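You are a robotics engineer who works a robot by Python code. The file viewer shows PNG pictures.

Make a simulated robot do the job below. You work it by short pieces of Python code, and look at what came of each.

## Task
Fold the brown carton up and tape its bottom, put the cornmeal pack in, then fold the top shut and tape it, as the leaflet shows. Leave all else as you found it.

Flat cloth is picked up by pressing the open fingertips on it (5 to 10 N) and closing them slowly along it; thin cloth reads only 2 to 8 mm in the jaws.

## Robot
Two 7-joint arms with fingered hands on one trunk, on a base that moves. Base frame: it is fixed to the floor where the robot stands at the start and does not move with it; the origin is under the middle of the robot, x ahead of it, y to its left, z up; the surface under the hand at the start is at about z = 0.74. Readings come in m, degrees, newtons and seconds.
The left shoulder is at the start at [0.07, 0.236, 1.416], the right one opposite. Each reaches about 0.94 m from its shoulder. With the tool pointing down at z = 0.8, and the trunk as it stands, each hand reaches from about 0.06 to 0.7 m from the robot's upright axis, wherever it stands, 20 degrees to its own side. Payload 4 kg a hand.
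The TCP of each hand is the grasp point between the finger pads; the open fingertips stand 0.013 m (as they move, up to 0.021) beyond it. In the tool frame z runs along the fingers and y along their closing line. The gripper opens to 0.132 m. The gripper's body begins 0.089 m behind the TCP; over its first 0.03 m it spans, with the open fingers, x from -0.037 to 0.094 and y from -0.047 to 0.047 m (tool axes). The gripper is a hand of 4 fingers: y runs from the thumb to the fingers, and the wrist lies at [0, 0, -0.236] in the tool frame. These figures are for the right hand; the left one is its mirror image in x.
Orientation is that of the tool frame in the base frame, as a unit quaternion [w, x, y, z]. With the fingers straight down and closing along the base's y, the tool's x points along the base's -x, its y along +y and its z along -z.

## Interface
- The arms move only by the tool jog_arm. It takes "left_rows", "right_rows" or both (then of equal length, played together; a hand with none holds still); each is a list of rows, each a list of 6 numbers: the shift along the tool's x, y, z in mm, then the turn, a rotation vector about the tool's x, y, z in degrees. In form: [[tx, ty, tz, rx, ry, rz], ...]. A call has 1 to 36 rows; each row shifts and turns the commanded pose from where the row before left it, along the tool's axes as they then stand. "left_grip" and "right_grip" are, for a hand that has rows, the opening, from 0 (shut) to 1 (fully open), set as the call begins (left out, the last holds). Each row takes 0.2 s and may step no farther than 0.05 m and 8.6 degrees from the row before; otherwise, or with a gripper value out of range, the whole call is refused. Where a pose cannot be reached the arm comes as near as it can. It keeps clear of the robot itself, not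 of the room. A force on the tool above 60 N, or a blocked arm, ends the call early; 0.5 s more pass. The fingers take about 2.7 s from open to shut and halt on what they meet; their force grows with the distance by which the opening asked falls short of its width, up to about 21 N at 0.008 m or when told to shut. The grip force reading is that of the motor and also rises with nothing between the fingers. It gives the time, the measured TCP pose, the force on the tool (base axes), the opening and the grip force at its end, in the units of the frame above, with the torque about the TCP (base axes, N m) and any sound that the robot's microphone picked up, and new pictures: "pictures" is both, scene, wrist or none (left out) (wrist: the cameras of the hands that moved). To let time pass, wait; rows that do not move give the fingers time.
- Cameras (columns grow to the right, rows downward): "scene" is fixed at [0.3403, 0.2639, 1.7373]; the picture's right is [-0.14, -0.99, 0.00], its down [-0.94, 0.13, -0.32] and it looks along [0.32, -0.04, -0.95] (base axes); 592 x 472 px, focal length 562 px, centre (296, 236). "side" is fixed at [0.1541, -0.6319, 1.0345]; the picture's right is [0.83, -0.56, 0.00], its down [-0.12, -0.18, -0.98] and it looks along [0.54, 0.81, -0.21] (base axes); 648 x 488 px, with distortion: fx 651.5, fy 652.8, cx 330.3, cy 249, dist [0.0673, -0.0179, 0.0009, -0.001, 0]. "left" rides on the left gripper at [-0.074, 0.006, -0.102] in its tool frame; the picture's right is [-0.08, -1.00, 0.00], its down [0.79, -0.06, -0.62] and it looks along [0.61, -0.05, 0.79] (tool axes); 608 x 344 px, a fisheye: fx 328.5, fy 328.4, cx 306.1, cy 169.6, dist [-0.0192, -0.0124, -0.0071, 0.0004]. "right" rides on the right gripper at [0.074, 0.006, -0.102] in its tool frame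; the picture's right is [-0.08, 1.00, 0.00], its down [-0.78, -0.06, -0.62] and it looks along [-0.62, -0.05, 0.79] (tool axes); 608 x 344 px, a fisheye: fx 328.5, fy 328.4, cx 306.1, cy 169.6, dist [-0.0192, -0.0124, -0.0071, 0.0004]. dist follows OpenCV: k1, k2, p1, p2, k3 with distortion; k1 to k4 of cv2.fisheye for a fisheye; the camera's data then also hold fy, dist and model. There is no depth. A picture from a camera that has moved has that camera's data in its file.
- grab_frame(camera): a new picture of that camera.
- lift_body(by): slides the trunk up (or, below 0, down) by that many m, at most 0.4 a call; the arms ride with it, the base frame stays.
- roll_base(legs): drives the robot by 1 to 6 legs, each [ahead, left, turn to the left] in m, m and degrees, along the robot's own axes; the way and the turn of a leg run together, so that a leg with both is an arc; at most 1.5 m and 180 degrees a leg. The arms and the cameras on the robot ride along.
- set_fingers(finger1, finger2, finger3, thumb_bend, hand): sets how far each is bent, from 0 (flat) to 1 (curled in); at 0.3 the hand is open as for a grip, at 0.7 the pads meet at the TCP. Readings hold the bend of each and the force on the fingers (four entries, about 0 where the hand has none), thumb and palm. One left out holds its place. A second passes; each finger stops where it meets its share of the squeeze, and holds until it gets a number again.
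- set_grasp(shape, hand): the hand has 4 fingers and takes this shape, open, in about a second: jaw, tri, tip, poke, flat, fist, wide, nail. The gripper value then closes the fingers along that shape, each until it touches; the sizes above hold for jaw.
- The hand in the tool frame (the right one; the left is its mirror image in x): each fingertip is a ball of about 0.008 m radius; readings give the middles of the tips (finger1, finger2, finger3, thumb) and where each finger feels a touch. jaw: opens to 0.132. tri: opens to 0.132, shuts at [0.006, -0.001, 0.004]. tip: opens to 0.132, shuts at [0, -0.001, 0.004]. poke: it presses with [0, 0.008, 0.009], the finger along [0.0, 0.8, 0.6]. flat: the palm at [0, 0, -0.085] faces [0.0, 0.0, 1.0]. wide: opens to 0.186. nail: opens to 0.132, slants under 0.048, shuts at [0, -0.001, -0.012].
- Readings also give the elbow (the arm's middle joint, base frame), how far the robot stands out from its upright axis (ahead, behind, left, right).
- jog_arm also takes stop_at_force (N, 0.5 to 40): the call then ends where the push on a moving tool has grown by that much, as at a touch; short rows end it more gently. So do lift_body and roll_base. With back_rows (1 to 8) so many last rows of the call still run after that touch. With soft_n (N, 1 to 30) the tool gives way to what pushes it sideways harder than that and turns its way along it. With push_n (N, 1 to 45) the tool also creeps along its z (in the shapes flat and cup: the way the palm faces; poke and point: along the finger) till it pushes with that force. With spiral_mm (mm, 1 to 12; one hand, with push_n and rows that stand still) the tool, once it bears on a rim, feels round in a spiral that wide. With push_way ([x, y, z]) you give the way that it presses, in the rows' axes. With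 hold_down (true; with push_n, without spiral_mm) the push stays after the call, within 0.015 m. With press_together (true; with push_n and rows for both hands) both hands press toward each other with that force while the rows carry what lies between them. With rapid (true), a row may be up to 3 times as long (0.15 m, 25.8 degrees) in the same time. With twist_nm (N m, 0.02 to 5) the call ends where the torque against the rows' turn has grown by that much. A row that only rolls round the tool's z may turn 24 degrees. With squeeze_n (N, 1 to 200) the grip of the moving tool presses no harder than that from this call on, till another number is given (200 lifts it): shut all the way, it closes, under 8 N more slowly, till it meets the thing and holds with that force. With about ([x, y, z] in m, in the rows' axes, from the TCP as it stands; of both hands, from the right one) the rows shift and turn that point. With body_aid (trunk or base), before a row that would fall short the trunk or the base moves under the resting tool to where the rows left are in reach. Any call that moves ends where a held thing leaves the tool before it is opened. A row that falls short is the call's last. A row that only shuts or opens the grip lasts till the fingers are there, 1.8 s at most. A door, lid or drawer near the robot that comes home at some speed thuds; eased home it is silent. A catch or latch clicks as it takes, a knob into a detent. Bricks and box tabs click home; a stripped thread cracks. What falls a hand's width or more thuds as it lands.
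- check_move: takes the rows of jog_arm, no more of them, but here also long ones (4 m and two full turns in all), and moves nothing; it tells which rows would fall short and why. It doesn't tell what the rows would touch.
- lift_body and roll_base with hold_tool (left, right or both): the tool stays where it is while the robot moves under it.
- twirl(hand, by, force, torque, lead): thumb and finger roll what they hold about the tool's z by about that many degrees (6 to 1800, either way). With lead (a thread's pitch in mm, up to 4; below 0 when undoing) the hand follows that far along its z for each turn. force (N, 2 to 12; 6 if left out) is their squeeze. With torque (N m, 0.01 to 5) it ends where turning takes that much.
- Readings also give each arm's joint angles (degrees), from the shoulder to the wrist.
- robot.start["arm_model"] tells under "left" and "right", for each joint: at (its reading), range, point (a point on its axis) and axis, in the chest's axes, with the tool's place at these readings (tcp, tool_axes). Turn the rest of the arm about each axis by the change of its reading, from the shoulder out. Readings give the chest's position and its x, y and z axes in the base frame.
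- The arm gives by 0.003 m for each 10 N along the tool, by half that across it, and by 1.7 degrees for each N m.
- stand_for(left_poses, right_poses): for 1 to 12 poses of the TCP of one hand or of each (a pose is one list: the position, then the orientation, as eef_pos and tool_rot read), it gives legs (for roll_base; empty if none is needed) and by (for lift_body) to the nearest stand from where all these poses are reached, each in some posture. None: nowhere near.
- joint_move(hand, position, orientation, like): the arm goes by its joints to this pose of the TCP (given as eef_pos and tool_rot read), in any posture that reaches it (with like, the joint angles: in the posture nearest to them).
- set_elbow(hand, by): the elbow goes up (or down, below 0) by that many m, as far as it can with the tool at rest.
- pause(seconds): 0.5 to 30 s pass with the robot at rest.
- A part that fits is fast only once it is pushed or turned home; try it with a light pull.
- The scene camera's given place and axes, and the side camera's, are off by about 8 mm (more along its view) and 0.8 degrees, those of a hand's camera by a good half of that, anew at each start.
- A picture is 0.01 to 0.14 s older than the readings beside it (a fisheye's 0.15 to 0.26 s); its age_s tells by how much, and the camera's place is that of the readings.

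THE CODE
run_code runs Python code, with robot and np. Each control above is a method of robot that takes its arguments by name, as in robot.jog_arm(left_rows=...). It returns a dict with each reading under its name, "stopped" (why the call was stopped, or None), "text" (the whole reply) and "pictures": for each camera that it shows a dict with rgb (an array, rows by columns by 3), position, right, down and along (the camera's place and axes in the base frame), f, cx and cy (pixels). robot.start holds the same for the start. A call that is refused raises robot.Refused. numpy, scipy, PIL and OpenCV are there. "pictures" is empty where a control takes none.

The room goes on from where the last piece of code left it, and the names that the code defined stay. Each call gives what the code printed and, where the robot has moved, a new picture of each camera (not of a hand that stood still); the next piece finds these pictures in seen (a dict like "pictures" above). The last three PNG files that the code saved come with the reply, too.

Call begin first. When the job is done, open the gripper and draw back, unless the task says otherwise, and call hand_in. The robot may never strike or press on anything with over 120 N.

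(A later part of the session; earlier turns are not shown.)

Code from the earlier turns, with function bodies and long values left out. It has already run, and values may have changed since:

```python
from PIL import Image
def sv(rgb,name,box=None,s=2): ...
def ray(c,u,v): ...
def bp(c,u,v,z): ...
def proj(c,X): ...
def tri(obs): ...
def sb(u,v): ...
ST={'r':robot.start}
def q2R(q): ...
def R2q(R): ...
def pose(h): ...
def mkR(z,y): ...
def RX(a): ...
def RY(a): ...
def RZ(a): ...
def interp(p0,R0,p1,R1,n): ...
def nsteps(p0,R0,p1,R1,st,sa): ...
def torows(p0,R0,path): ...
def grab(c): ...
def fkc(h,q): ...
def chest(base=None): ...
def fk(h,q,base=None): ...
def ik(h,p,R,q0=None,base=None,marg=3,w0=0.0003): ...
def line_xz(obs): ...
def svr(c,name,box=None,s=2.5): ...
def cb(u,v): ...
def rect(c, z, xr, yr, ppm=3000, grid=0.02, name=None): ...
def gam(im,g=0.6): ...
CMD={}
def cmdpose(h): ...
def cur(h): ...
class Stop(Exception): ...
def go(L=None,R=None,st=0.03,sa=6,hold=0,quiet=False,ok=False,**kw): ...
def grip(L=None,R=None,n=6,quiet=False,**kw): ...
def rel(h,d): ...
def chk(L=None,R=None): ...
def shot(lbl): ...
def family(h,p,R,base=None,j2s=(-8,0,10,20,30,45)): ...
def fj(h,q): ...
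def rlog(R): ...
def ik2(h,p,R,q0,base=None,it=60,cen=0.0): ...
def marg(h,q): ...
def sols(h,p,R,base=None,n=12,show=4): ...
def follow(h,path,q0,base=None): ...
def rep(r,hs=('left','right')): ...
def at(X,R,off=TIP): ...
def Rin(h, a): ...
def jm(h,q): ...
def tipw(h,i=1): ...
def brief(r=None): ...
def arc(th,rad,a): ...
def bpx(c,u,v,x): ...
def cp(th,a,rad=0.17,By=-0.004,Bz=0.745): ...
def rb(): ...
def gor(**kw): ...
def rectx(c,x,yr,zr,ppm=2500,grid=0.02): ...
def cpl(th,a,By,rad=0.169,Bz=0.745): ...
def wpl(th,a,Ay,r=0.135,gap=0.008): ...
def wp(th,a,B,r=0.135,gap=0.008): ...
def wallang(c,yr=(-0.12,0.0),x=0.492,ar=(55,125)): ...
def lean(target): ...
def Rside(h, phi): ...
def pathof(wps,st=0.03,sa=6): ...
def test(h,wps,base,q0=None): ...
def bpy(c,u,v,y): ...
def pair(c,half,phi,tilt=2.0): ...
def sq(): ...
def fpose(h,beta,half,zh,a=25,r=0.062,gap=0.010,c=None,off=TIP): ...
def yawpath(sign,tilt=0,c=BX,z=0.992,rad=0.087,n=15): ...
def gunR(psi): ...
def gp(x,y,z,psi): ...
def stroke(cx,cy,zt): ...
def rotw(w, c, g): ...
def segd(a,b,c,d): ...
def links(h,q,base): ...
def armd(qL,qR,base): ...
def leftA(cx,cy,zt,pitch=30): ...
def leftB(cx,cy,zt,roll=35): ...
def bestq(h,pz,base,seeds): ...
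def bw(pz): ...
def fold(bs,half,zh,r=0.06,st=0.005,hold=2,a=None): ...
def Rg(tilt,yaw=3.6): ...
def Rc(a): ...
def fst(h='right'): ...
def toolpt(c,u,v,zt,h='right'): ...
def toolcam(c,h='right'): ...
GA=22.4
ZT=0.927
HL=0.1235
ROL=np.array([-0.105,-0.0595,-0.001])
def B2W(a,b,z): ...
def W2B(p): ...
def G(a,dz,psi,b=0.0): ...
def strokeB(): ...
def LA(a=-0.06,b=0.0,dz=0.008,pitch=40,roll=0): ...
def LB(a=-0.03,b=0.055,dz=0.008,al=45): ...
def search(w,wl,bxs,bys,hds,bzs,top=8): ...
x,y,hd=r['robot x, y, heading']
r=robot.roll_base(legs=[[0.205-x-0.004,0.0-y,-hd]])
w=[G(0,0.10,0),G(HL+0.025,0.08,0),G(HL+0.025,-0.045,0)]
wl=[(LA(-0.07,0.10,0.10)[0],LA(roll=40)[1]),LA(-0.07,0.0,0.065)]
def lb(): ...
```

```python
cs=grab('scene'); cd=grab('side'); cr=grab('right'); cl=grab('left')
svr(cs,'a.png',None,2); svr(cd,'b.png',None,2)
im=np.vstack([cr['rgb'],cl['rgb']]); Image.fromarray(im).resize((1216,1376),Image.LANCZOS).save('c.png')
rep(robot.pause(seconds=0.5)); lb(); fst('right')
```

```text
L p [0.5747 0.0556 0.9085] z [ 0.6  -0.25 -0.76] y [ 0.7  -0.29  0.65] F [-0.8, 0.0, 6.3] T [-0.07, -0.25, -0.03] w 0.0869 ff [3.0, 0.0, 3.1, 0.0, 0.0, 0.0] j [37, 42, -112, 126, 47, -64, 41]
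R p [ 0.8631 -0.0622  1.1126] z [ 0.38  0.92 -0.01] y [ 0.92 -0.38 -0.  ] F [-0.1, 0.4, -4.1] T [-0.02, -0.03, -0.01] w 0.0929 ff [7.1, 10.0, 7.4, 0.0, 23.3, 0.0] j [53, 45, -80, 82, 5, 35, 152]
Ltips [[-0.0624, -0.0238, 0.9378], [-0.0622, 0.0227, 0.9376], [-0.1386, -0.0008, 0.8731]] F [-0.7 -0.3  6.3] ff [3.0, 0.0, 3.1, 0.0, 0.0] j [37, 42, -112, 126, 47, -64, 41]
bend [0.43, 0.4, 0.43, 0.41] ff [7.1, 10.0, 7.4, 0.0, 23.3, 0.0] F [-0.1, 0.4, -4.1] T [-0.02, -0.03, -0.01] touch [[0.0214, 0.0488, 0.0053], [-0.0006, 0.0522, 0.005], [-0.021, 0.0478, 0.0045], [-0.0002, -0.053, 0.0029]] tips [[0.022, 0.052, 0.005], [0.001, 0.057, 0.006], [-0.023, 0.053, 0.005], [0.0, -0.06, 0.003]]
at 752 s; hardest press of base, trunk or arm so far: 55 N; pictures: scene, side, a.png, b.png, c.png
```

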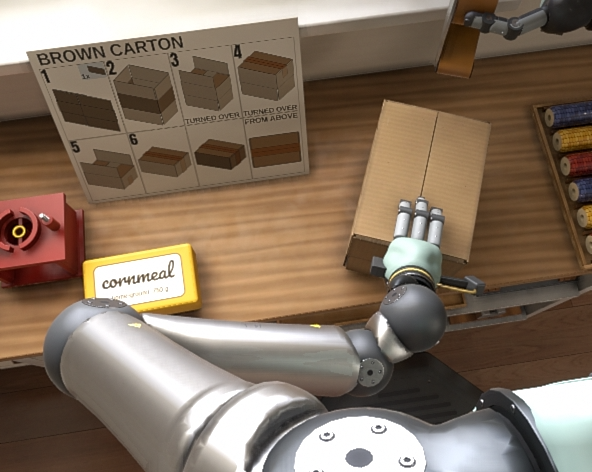

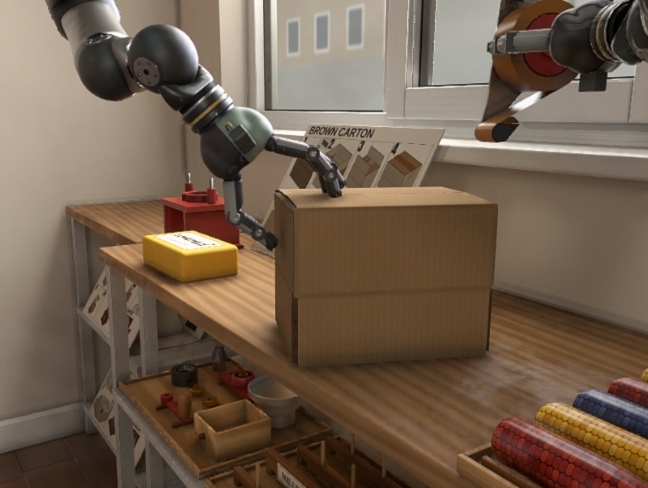

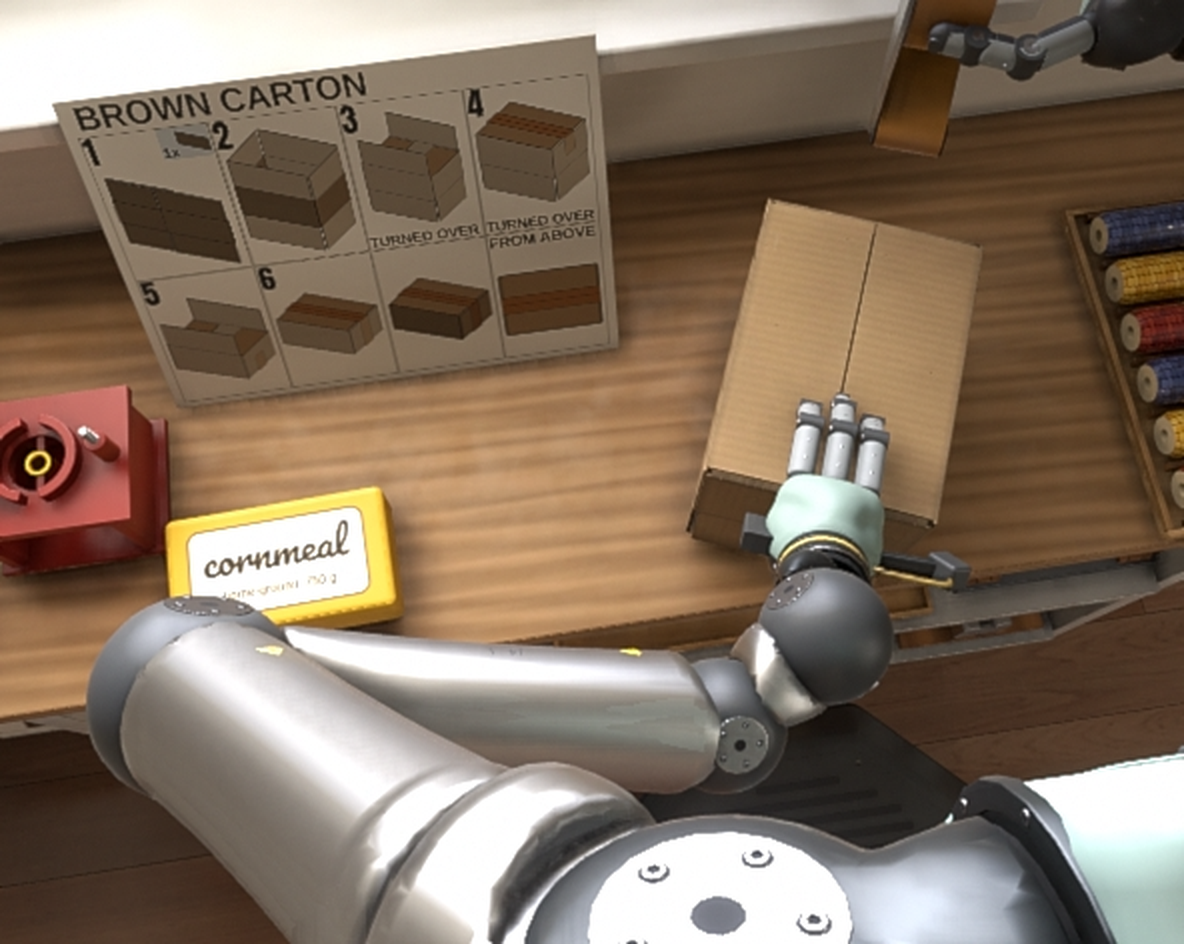

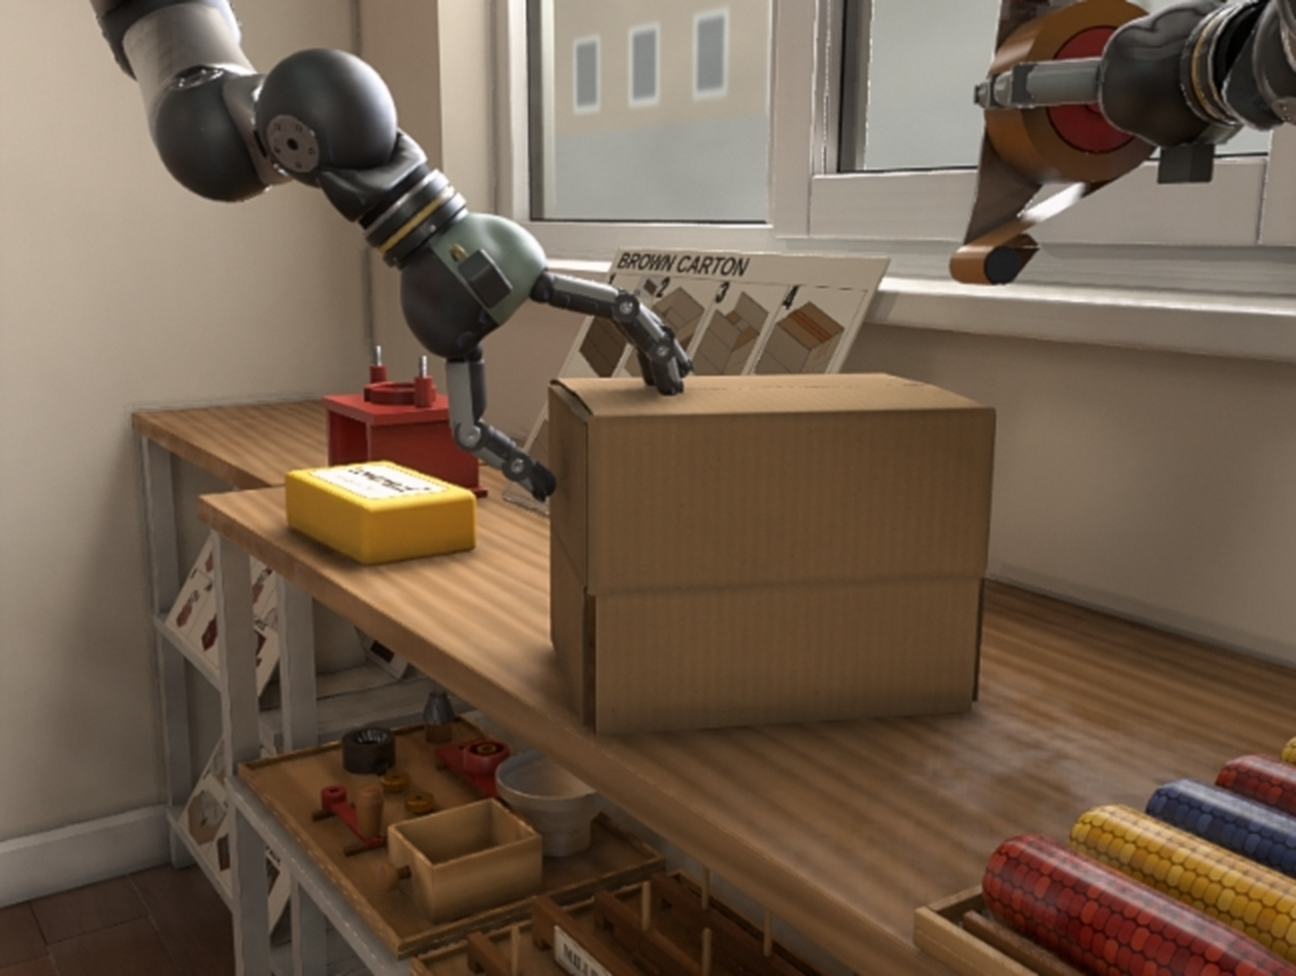

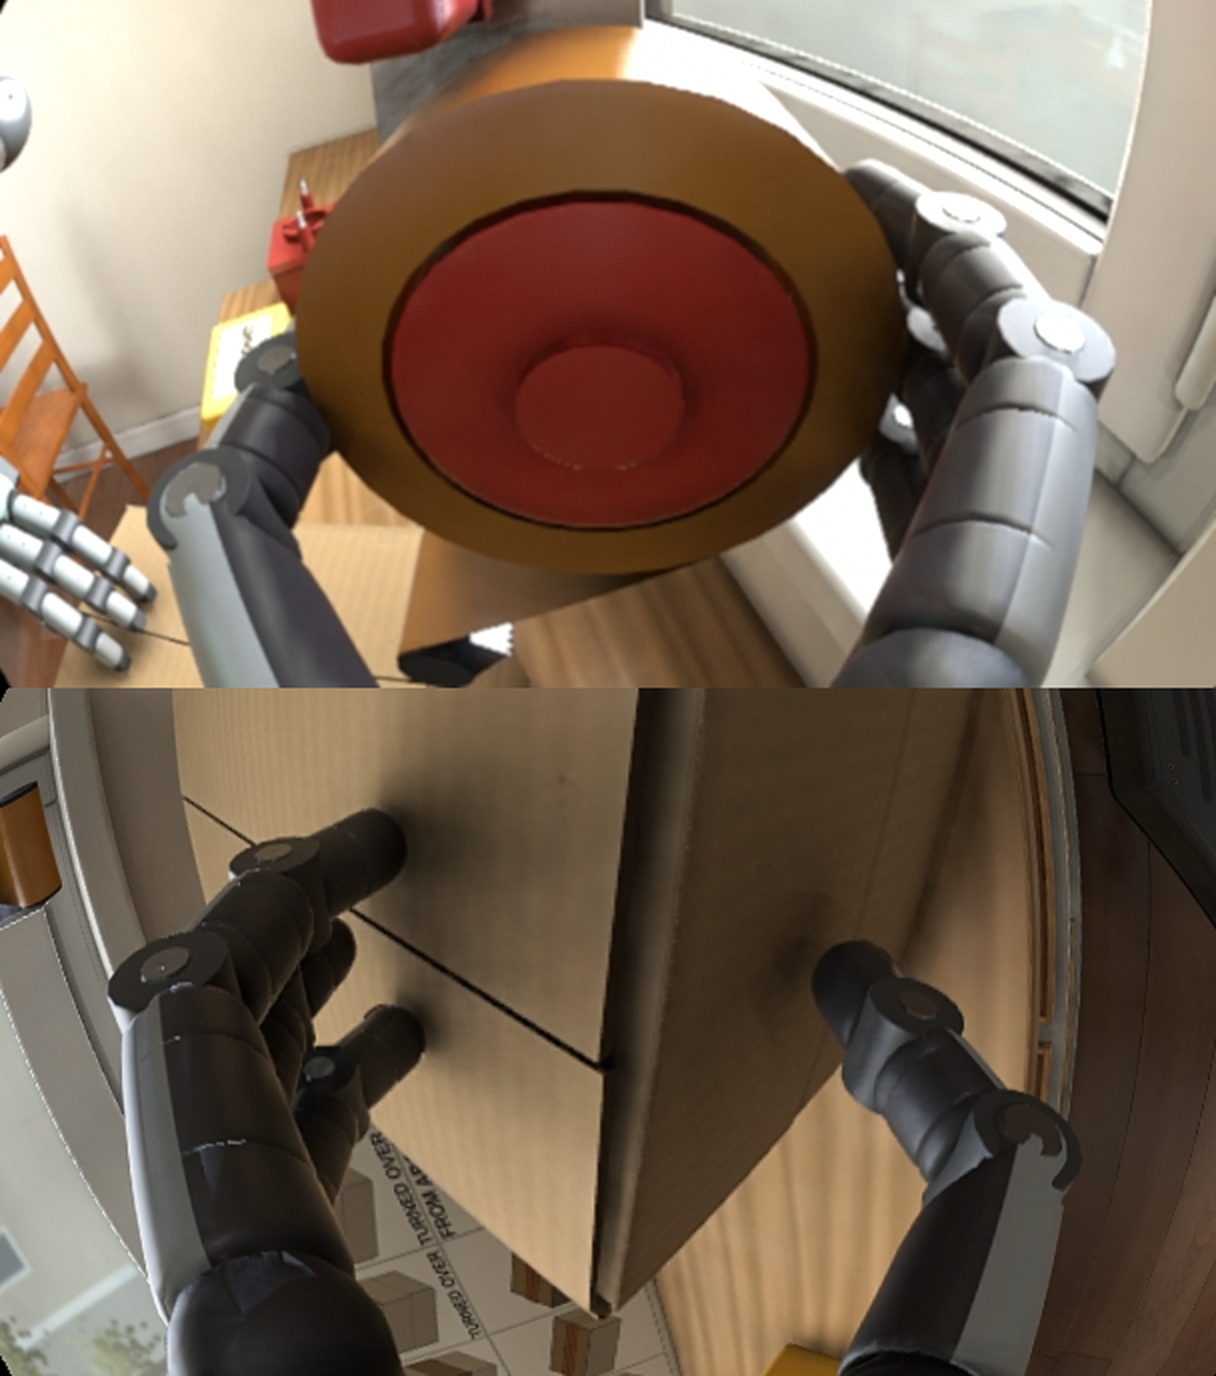

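```python
gor(L=LA(-0.0605,0,0.0005),st=0.002,hold=2); lb()
r=go(R=G(HL+0.028,0.0,0),st=0.015,hold=1,quiet=True,stop_at_force=4,ok=True); rep(r,['right'])
def rb():
    p,R=pose('right'); r=ST['r']
    print('roller',W2B(p+R@ROL).round(4),'dz %.4f'%((p+R@ROL)[2]-ZT),'F',(RZ(GA)@r['right_ft_force']).round(1),'T',(RZ(GA)@r['right_torque']).round(2),'ff',r['right_finger forces'][:5],'j',np.round(r['right_joint angles']).astype(int).tolist(), r['stopped'])
rb()
cs=grab('scene'); cd=grab('side')
svr(cs,'a.png',(330,0,592,200),4); svr(cd,'b.png',(380,30,648,300),4)
```

```text
Ltips [[-0.0569, -0.0226, 0.9351], [-0.0567, 0.0234, 0.9344], [-0.1329, 0.0005, 0.8694]] F [-4.   0.1  8.2] ff [4.3, 0.0, 4.4, 0.0, 0.0] j [37, 42, -110, 125, 44, -63, 43]
R p [ 0.8663 -0.0593  1.032 ] z [ 0.38  0.93 -0.  ] y [ 0.93 -0.38 -0.  ] F [0.4, 0.0, -4.5] T [0.02, -0.01, -0.02] w 0.0929 ff [7.2, 9.9, 7.5, 0.0, 23.4, 0.1] j [47, 38, -80, 67, 8, 43, 148]
roller [0.1499 0.0024 0.9271] dz 0.0001 F [ 0.4  0.2 -4.5] T [ 0.02 -0.   -0.02] ff [7.2, 9.9, 7.5, 0.0, 23.4] j [47, 38, -80, 67, 8, 43, 148] None
at 758 s; hardest press of base, trunk or arm so far: 55 N; pictures: scene, right, left, side, a.png, b.png
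```

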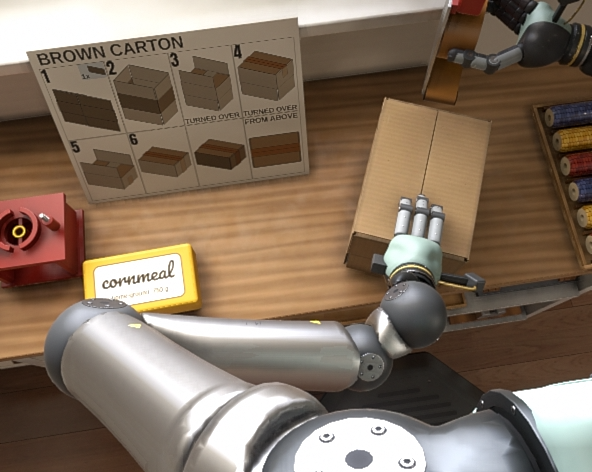

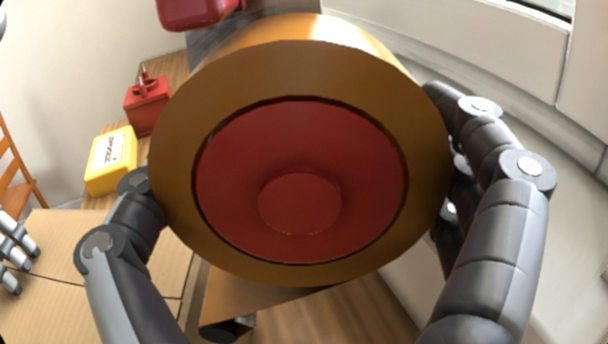

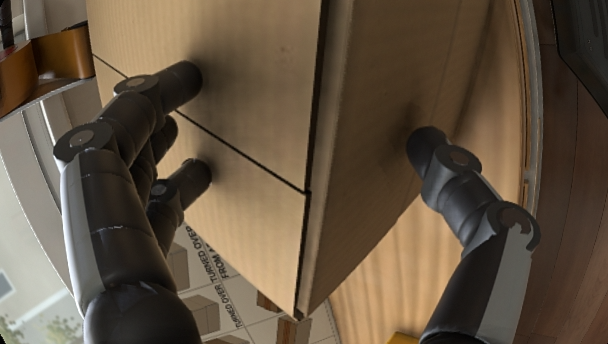

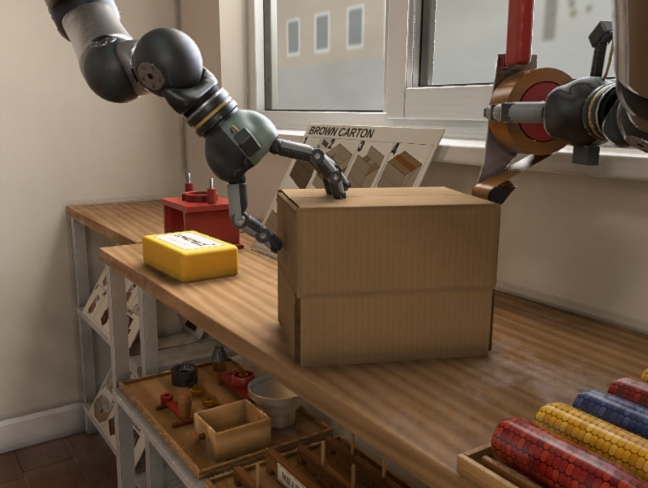

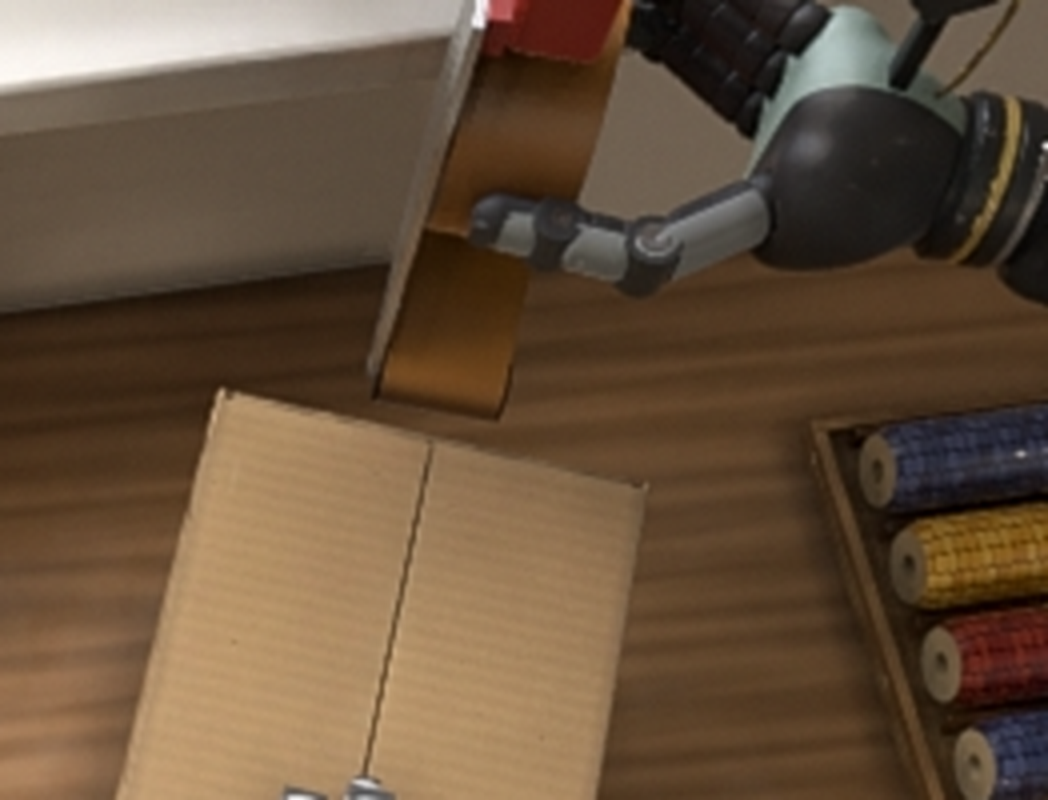

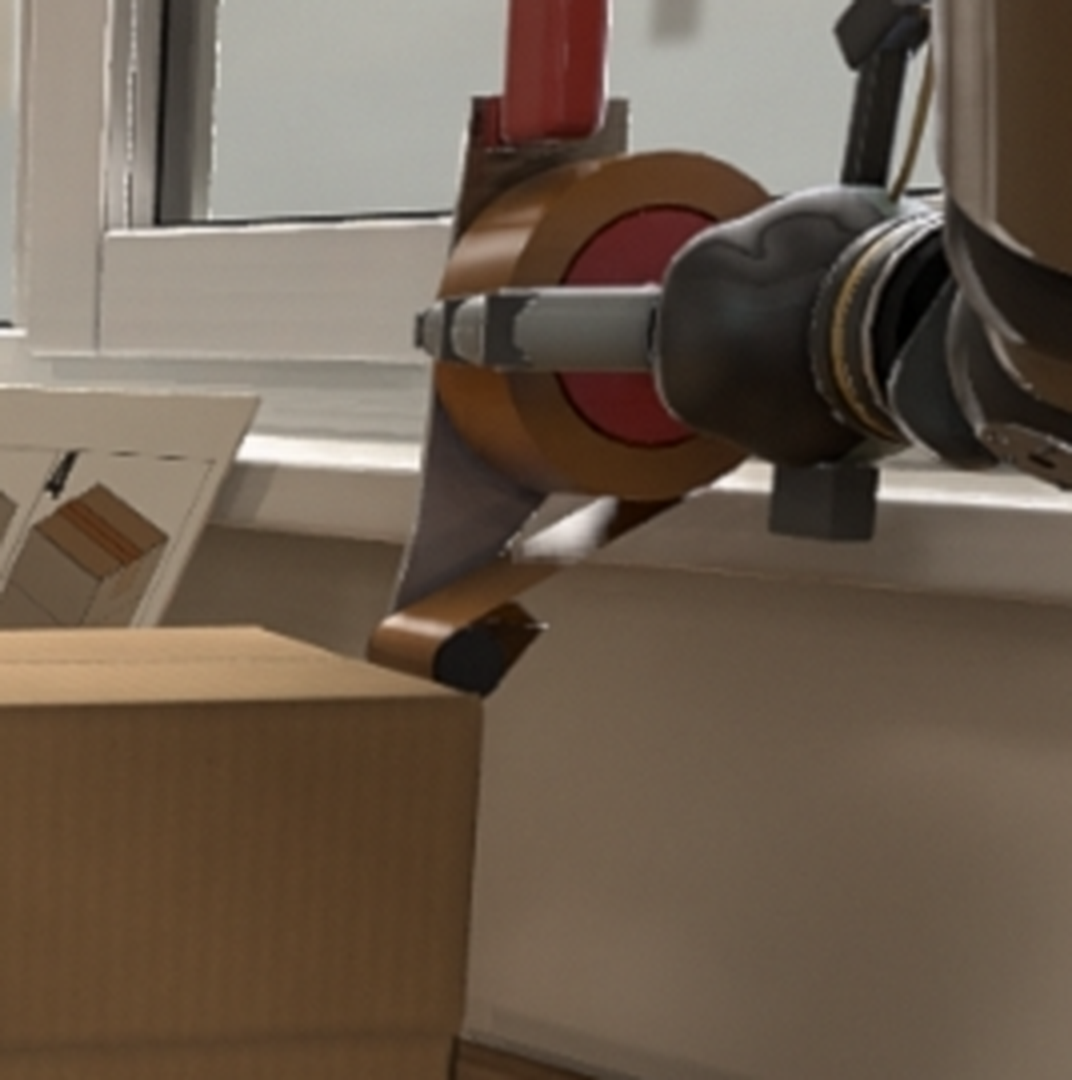

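```python
r=go(R=G(HL+0.024,-0.048,0),st=0.01,hold=1,quiet=True,stop_at_force=4,ok=True); rb()
if not r['stopped']:
    for a in (0.020,0.017,0.014,0.012,0.010):
        r=go(R=G(HL+a,-0.048,0),st=0.002,hold=2,quiet=True,ok=True); print(a,end=' '); rb(); lb()
        F=RZ(GA)@r['right_ft_force']
        if F[0]>2.5 or r['stopped']: break
cs=grab('scene'); cd=grab('side')
svr(cs,'a.png',(330,0,592,200),4); svr(cd,'b.png',(380,30,648,300),4)
```

```text
roller [0.147  0.0004 0.8794] dz -0.0476 F [-0.1 -0.2 -4.8] T [-0.02 -0.02 -0.02] ff [7.2, 9.9, 7.6, 0.0, 23.4] j [44, 32, -80, 57, 9, 48, 146] None
0.02 roller [0.1421 0.0012 0.8788] dz -0.0482 F [-0.5 -0.3 -4.4] T [-0.02 -0.02 -0.04] ff [7.1, 9.9, 7.6, 0.0, 23.4] j [44, 33, -80, 58, 9, 48, 146] None
Ltips [[-0.0566, -0.0227, 0.9351], [-0.0564, 0.0233, 0.9344], [-0.1327, 0.0006, 0.8696]] F [-2.6 -0.4  9.4] ff [4.1, 0.1, 4.3, 0.0, 0.1] j [37, 42, -110, 125, 44, -63, 43]
0.017 roller [0.1394 0.0004 0.8798] dz -0.0472 F [-0.   0.6 -4. ] T [-0.02 -0.02  0.03] ff [7.2, 9.9, 7.6, 0.0, 23.4] j [44, 33, -80, 59, 9, 47, 145] None
Ltips [[-0.0566, -0.0227, 0.9351], [-0.0564, 0.0233, 0.9344], [-0.1327, 0.0006, 0.8696]] F [-3.3  0.3  8.8] ff [4.1, 0.0, 4.3, 0.0, 0.0] j [37, 42, -110, 125, 44, -63, 43]
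0.014 roller [0.1382 0.0018 0.879 ] dz -0.0480 F [ 1.7 -0.8 -4.3] T [-0.02 -0.27  0.01] ff [7.9, 10.1, 7.6, 0.1, 22.0] j [43, 33, -79, 60, 9, 47, 145] None
Ltips [[-0.0565, -0.0227, 0.935], [-0.0563, 0.0233, 0.9343], [-0.1327, 0.0006, 0.8695]] F [-3.2 -0.2  8.2] ff [4.3, 0.1, 4.4, 0.0, 0.0] j [37, 42, -110, 125, 44, -63, 43]
0.012 roller [0.1383 0.0014 0.8784] dz -0.0486 F [ 3.6 -0.8 -4.2] T [ 0.01 -0.33 -0.02] ff [8.6, 10.1, 7.7, 0.0, 21.7] j [43, 33, -79, 60, 9, 47, 145] None
Ltips [[-0.0564, -0.0226, 0.935], [-0.0562, 0.0234, 0.9343], [-0.1326, 0.0006, 0.8695]] F [-2.8 -0.9  9.1] ff [4.3, 0.0, 4.4, 0.0, 0.0] j [37, 42, -110, 125, 44, -63, 43]
at 764 s; hardest press of base, trunk or arm so far: 55 N; pictures: scene, right, side, a.png, b.png
```

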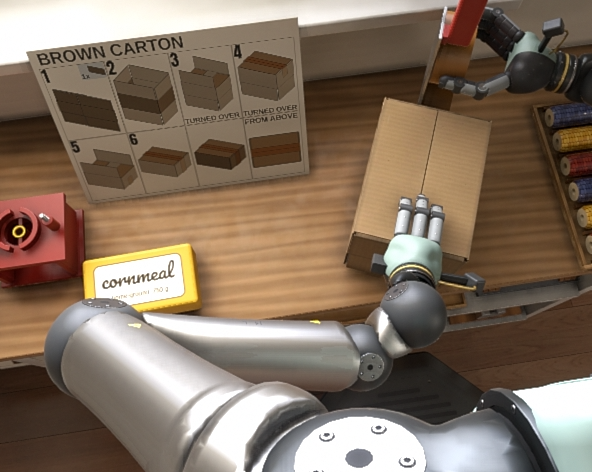

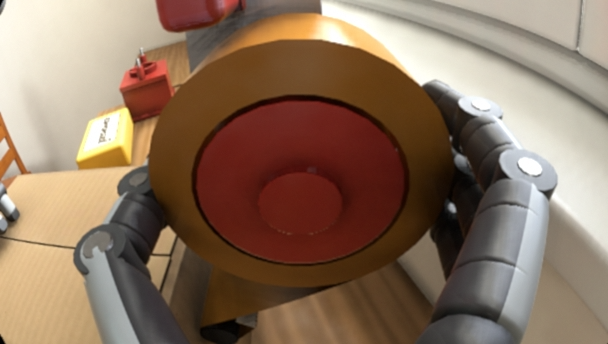

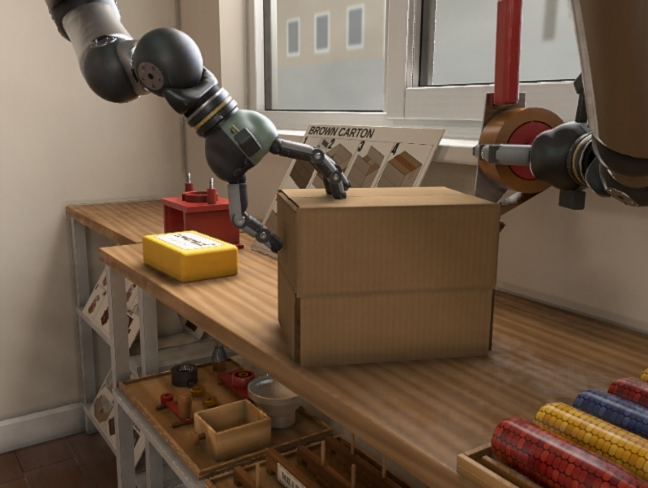

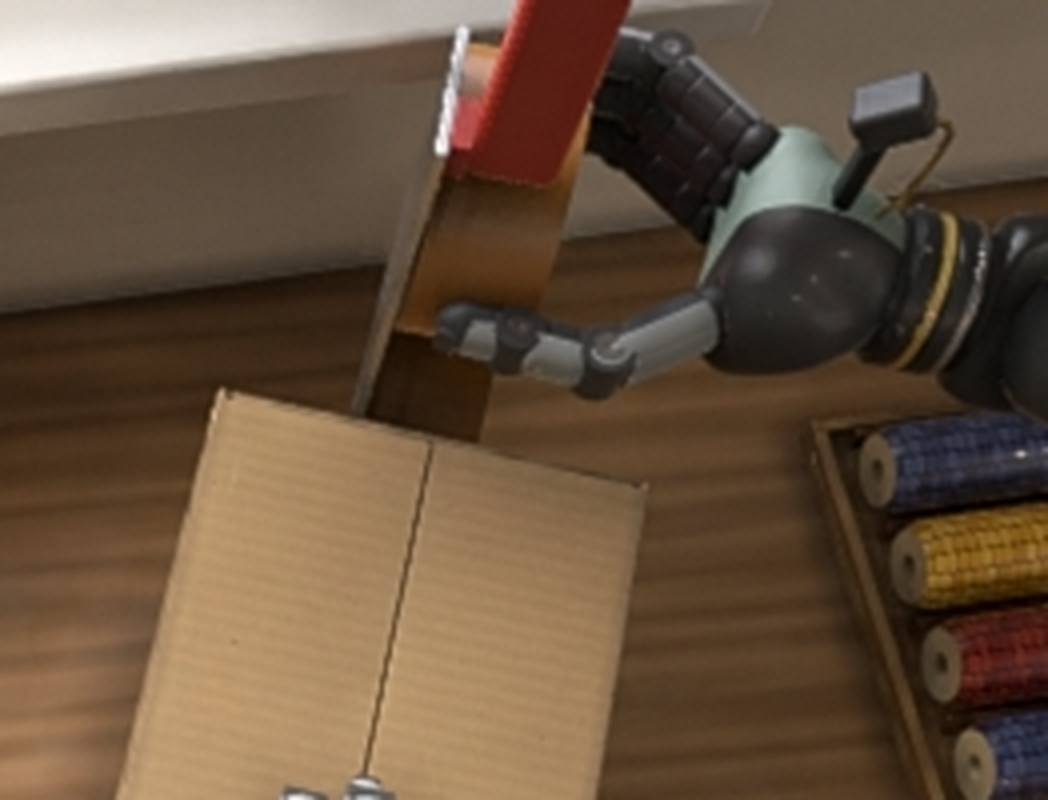

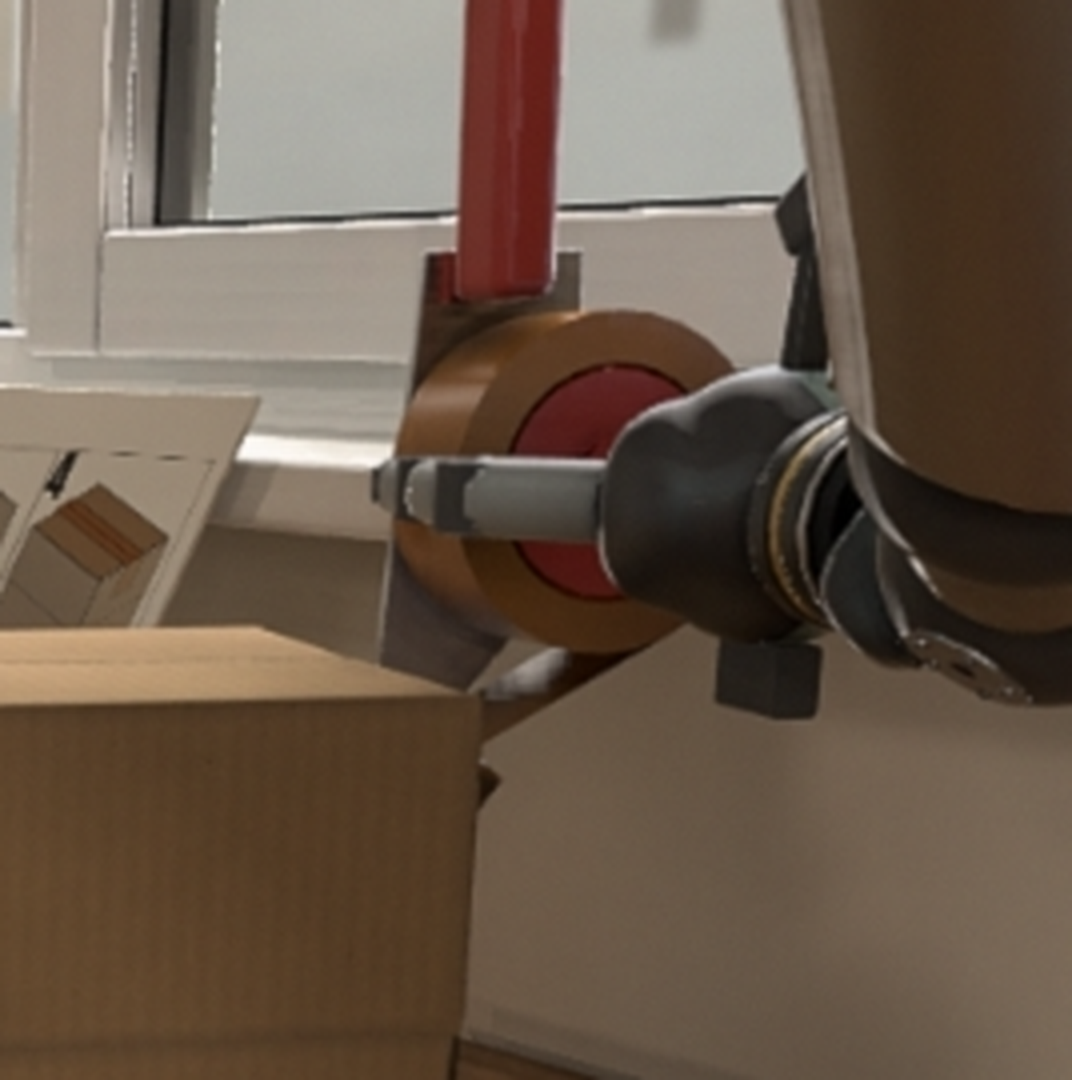

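```python
r=go(R=G(HL+0.0095,-0.048,0),st=0.002,hold=3,quiet=True,ok=True); rb(); lb()
for dz in (-0.040,-0.030,-0.020):
    r=go(R=G(HL+0.0095,dz,0),st=0.004,hold=0,quiet=True,ok=True); rb(); lb()
cs=grab('scene'); cd=grab('side')
svr(cs,'a.png',(330,0,592,200),4); svr(cd,'b.png',(380,30,648,300),4)
```

```text
roller [0.1366 0.001  0.8783] dz -0.0487 F [ 5.   0.5 -4.1] T [ 0.03 -0.51 -0.07] ff [9.2, 10.5, 7.7, 0.1, 21.2] j [44, 34, -82, 60, 13, 46, 147] None
Ltips [[-0.0565, -0.0226, 0.9351], [-0.0563, 0.0234, 0.9344], [-0.1324, 0.0006, 0.8694]] F [-2.9 -0.8  8.5] ff [4.3, 0.0, 4.4, 0.1, 0.0] j [37, 42, -110, 125, 44, -63, 43]
roller [0.1365 0.001  0.8852] dz -0.0418 F [ 5.5  0.4 -4.7] T [-0.   -0.54 -0.06] ff [9.1, 10.6, 7.4, 0.0, 21.0] j [44, 35, -82, 62, 13, 45, 147] None
Ltips [[-0.0565, -0.0226, 0.9351], [-0.0563, 0.0234, 0.9344], [-0.1324, 0.0006, 0.8694]] F [-3.  -0.7  8.1] ff [4.3, 0.0, 4.5, 0.0, 0.0] j [37, 42, -110, 125, 44, -63, 43]
roller [0.1375 0.0003 0.8956] dz -0.0314 F [ 4.  -0.5 -4.9] T [ 0.01 -0.55 -0.06] ff [8.9, 10.5, 7.5, 0.0, 21.1] j [45, 36, -82, 65, 12, 44, 147] None
Ltips [[-0.0565, -0.0226, 0.9351], [-0.0563, 0.0234, 0.9344], [-0.1324, 0.0006, 0.8694]] F [-3.6 -0.6  9.1] ff [4.4, 0.1, 4.4, 0.0, 0.1] j [37, 42, -110, 125, 44, -63, 43]
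roller [ 0.1364 -0.0015  0.9063] dz -0.0207 F [ 5.4 -0.2 -4.5] T [-0.01 -0.57 -0.03] ff [9.0, 10.6, 7.5, 0.0, 21.1] j [45, 37, -82, 67, 12, 43, 147] None
Ltips [[-0.0565, -0.0226, 0.9351], [-0.0563, 0.0234, 0.9344], [-0.1324, 0.0006, 0.8694]] F [-4.1 -0.5  8.7] ff [4.2, 0.1, 4.4, 0.0, 0.1] j [37, 42, -110, 125, 44, -63, 43]
at 768 s; hardest press of base, trunk or arm so far: 55 N; pictures: scene, right, side, a.png, b.png
```

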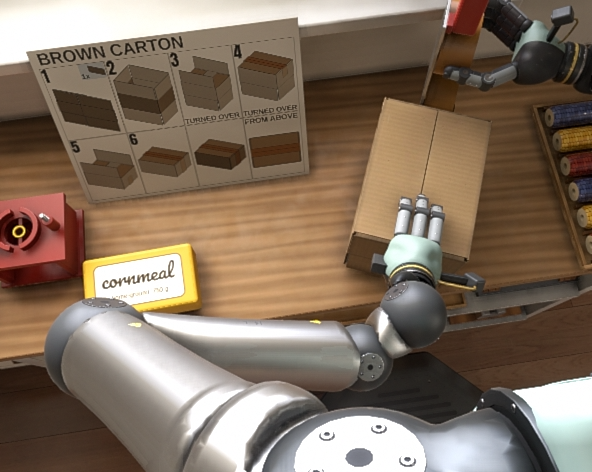

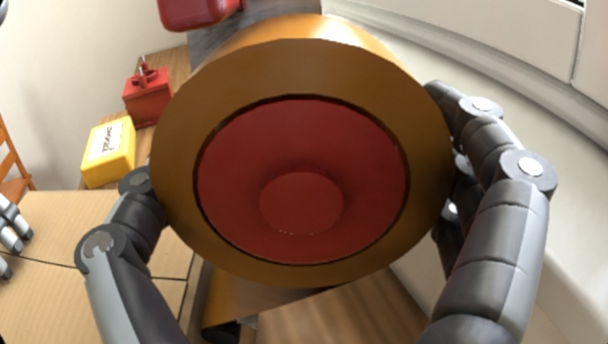

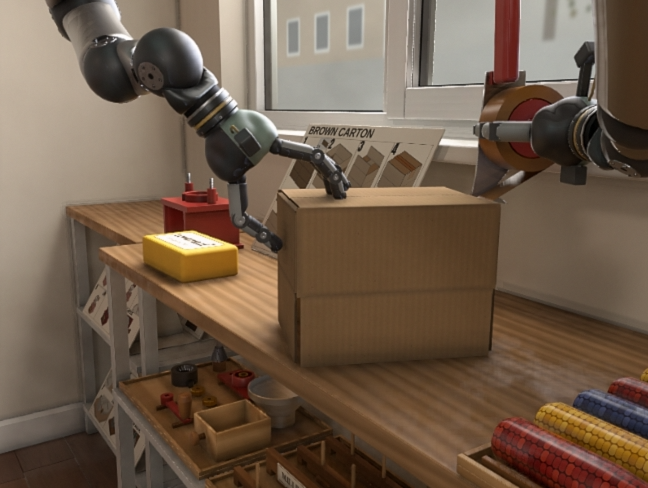

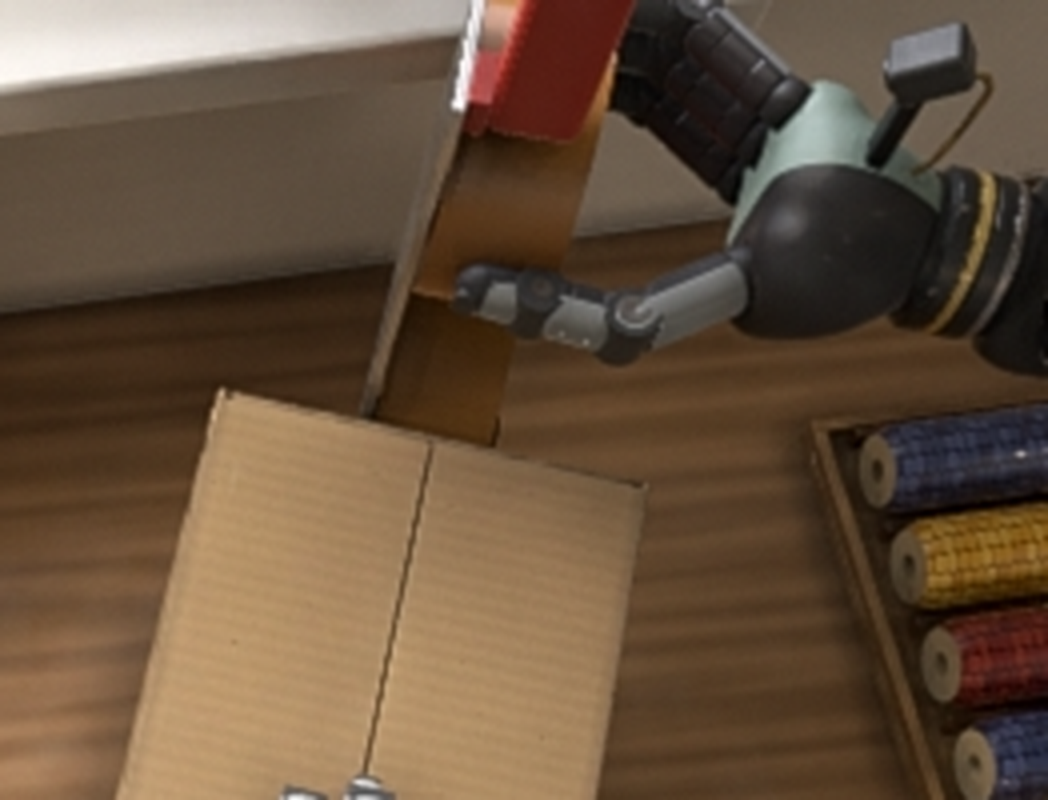

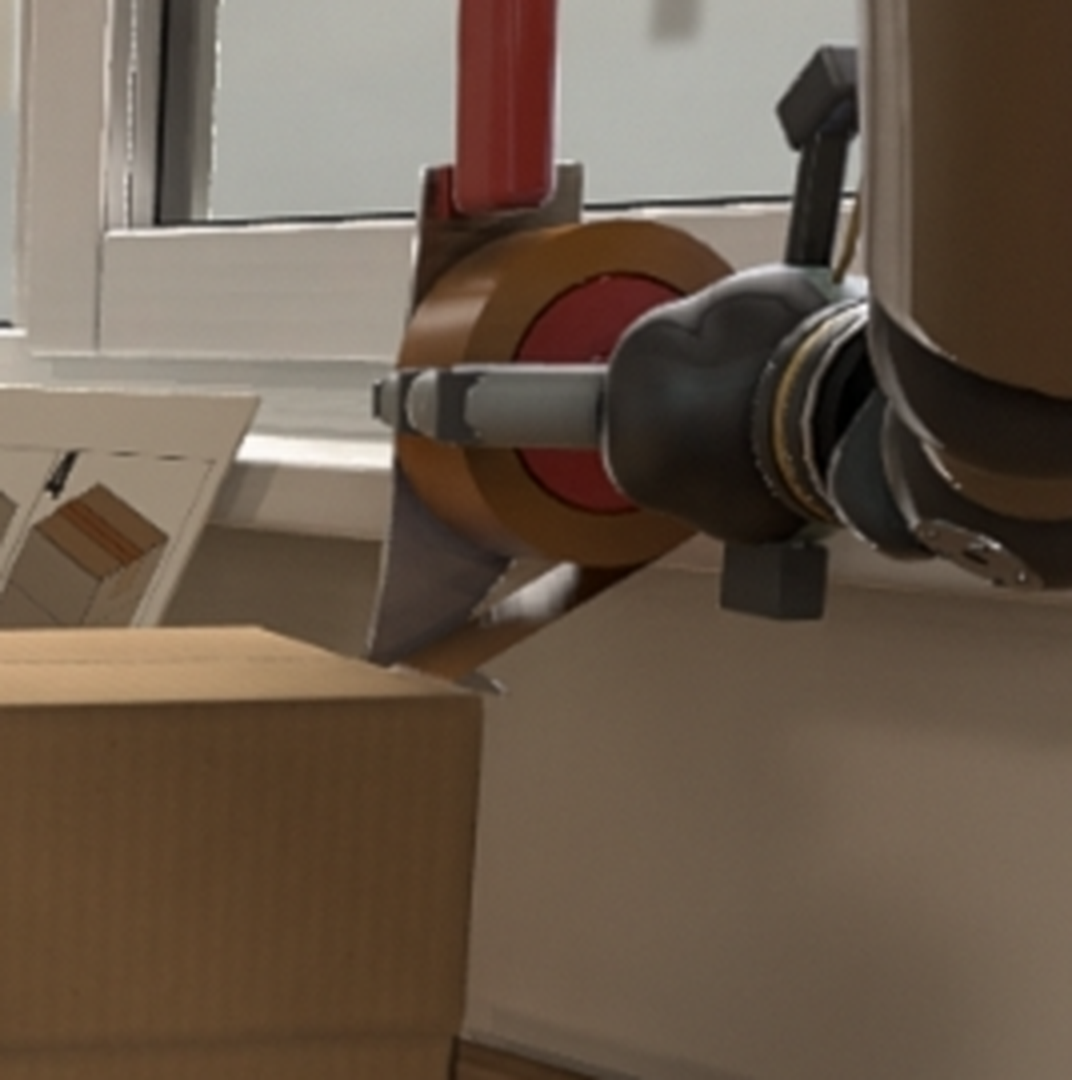

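```python
for a,dz in ((0.0095,-0.010),(0.0095,0.0),(0.0095,0.005),(0.008,0.009),(0.004,0.012),(0.0,0.013),(-0.008,0.013)):
    r=go(R=G(HL+a,dz,0),st=0.004,hold=0,quiet=True,ok=True); print(a,dz,end=' '); rb()
    F=RZ(GA)@r['right_ft_force']
    if F[0]>9 or F[2]>8: break
lb()
cs=grab('scene'); cd=grab('side')
svr(cs,'a.png',(330,0,592,200),4); svr(cd,'b.png',(380,30,648,300),4)
```

```text
0.0095 -0.01 roller [0.1368 0.0003 0.9155] dz -0.0115 F [ 4.5 -0.6 -4.1] T [-0.05 -0.57 -0.04] ff [8.9, 10.6, 7.5, 0.0, 21.0] j [46, 38, -82, 69, 11, 42, 147] None
0.0095 0.0 roller [0.1371 0.0006 0.9266] dz -0.0004 F [ 3.7  0.4 -3.8] T [-0.   -0.47  0.01] ff [8.8, 10.5, 7.4, 0.1, 21.2] j [46, 39, -82, 71, 10, 40, 148] None
0.0095 0.005 roller [0.1341 0.0015 0.933 ] dz 0.0060 F [ 2.5  0.7 -2.4] T [ 0.   -0.12 -0.01] ff [8.2, 10.1, 7.4, 0.0, 22.1] j [47, 40, -81, 72, 10, 40, 148] None
0.008 0.009 roller [0.1304 0.0019 0.9368] dz 0.0098 F [ 0.2  0.6 -4.5] T [ 0.01 -0.05 -0.06] ff [7.2, 9.9, 7.2, 0.0, 23.1] j [47, 40, -81, 73, 9, 39, 148] None
0.004 0.012 roller [0.127  0.0016 0.9388] dz 0.0118 F [-0.2 -0.2 -3.8] T [-0.04 -0.05  0.01] ff [7.2, 9.9, 7.3, 0.0, 23.1] j [47, 41, -81, 74, 9, 39, 148] None
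0.0 0.013 roller [0.1234 0.001  0.9399] dz 0.0129 F [ 1.   0.2 -2.9] T [-0.01 -0.03 -0.02] ff [7.5, 10.0, 7.3, 0.1, 22.9] j [46, 41, -81, 76, 9, 38, 148] None
-0.008 0.013 roller [0.1158 0.0016 0.9405] dz 0.0135 F [-0.3 -0.  -2. ] T [0.02 0.1  0.01] ff [7.3, 9.8, 7.2, 0.1, 23.1] j [46, 42, -81, 78, 9, 37, 148] None
Ltips [[-0.0565, -0.0227, 0.935], [-0.0562, 0.0233, 0.9343], [-0.1326, 0.0005, 0.8695]] F [-2.3  0.4  7.3] ff [4.2, 0.1, 4.2, 0.0, 0.1] j [37, 42, -110, 125, 44, -63, 43]
at 773 s; hardest press of base, trunk or arm so far: 55 N; pictures: scene, right, side, a.png, b.png
```

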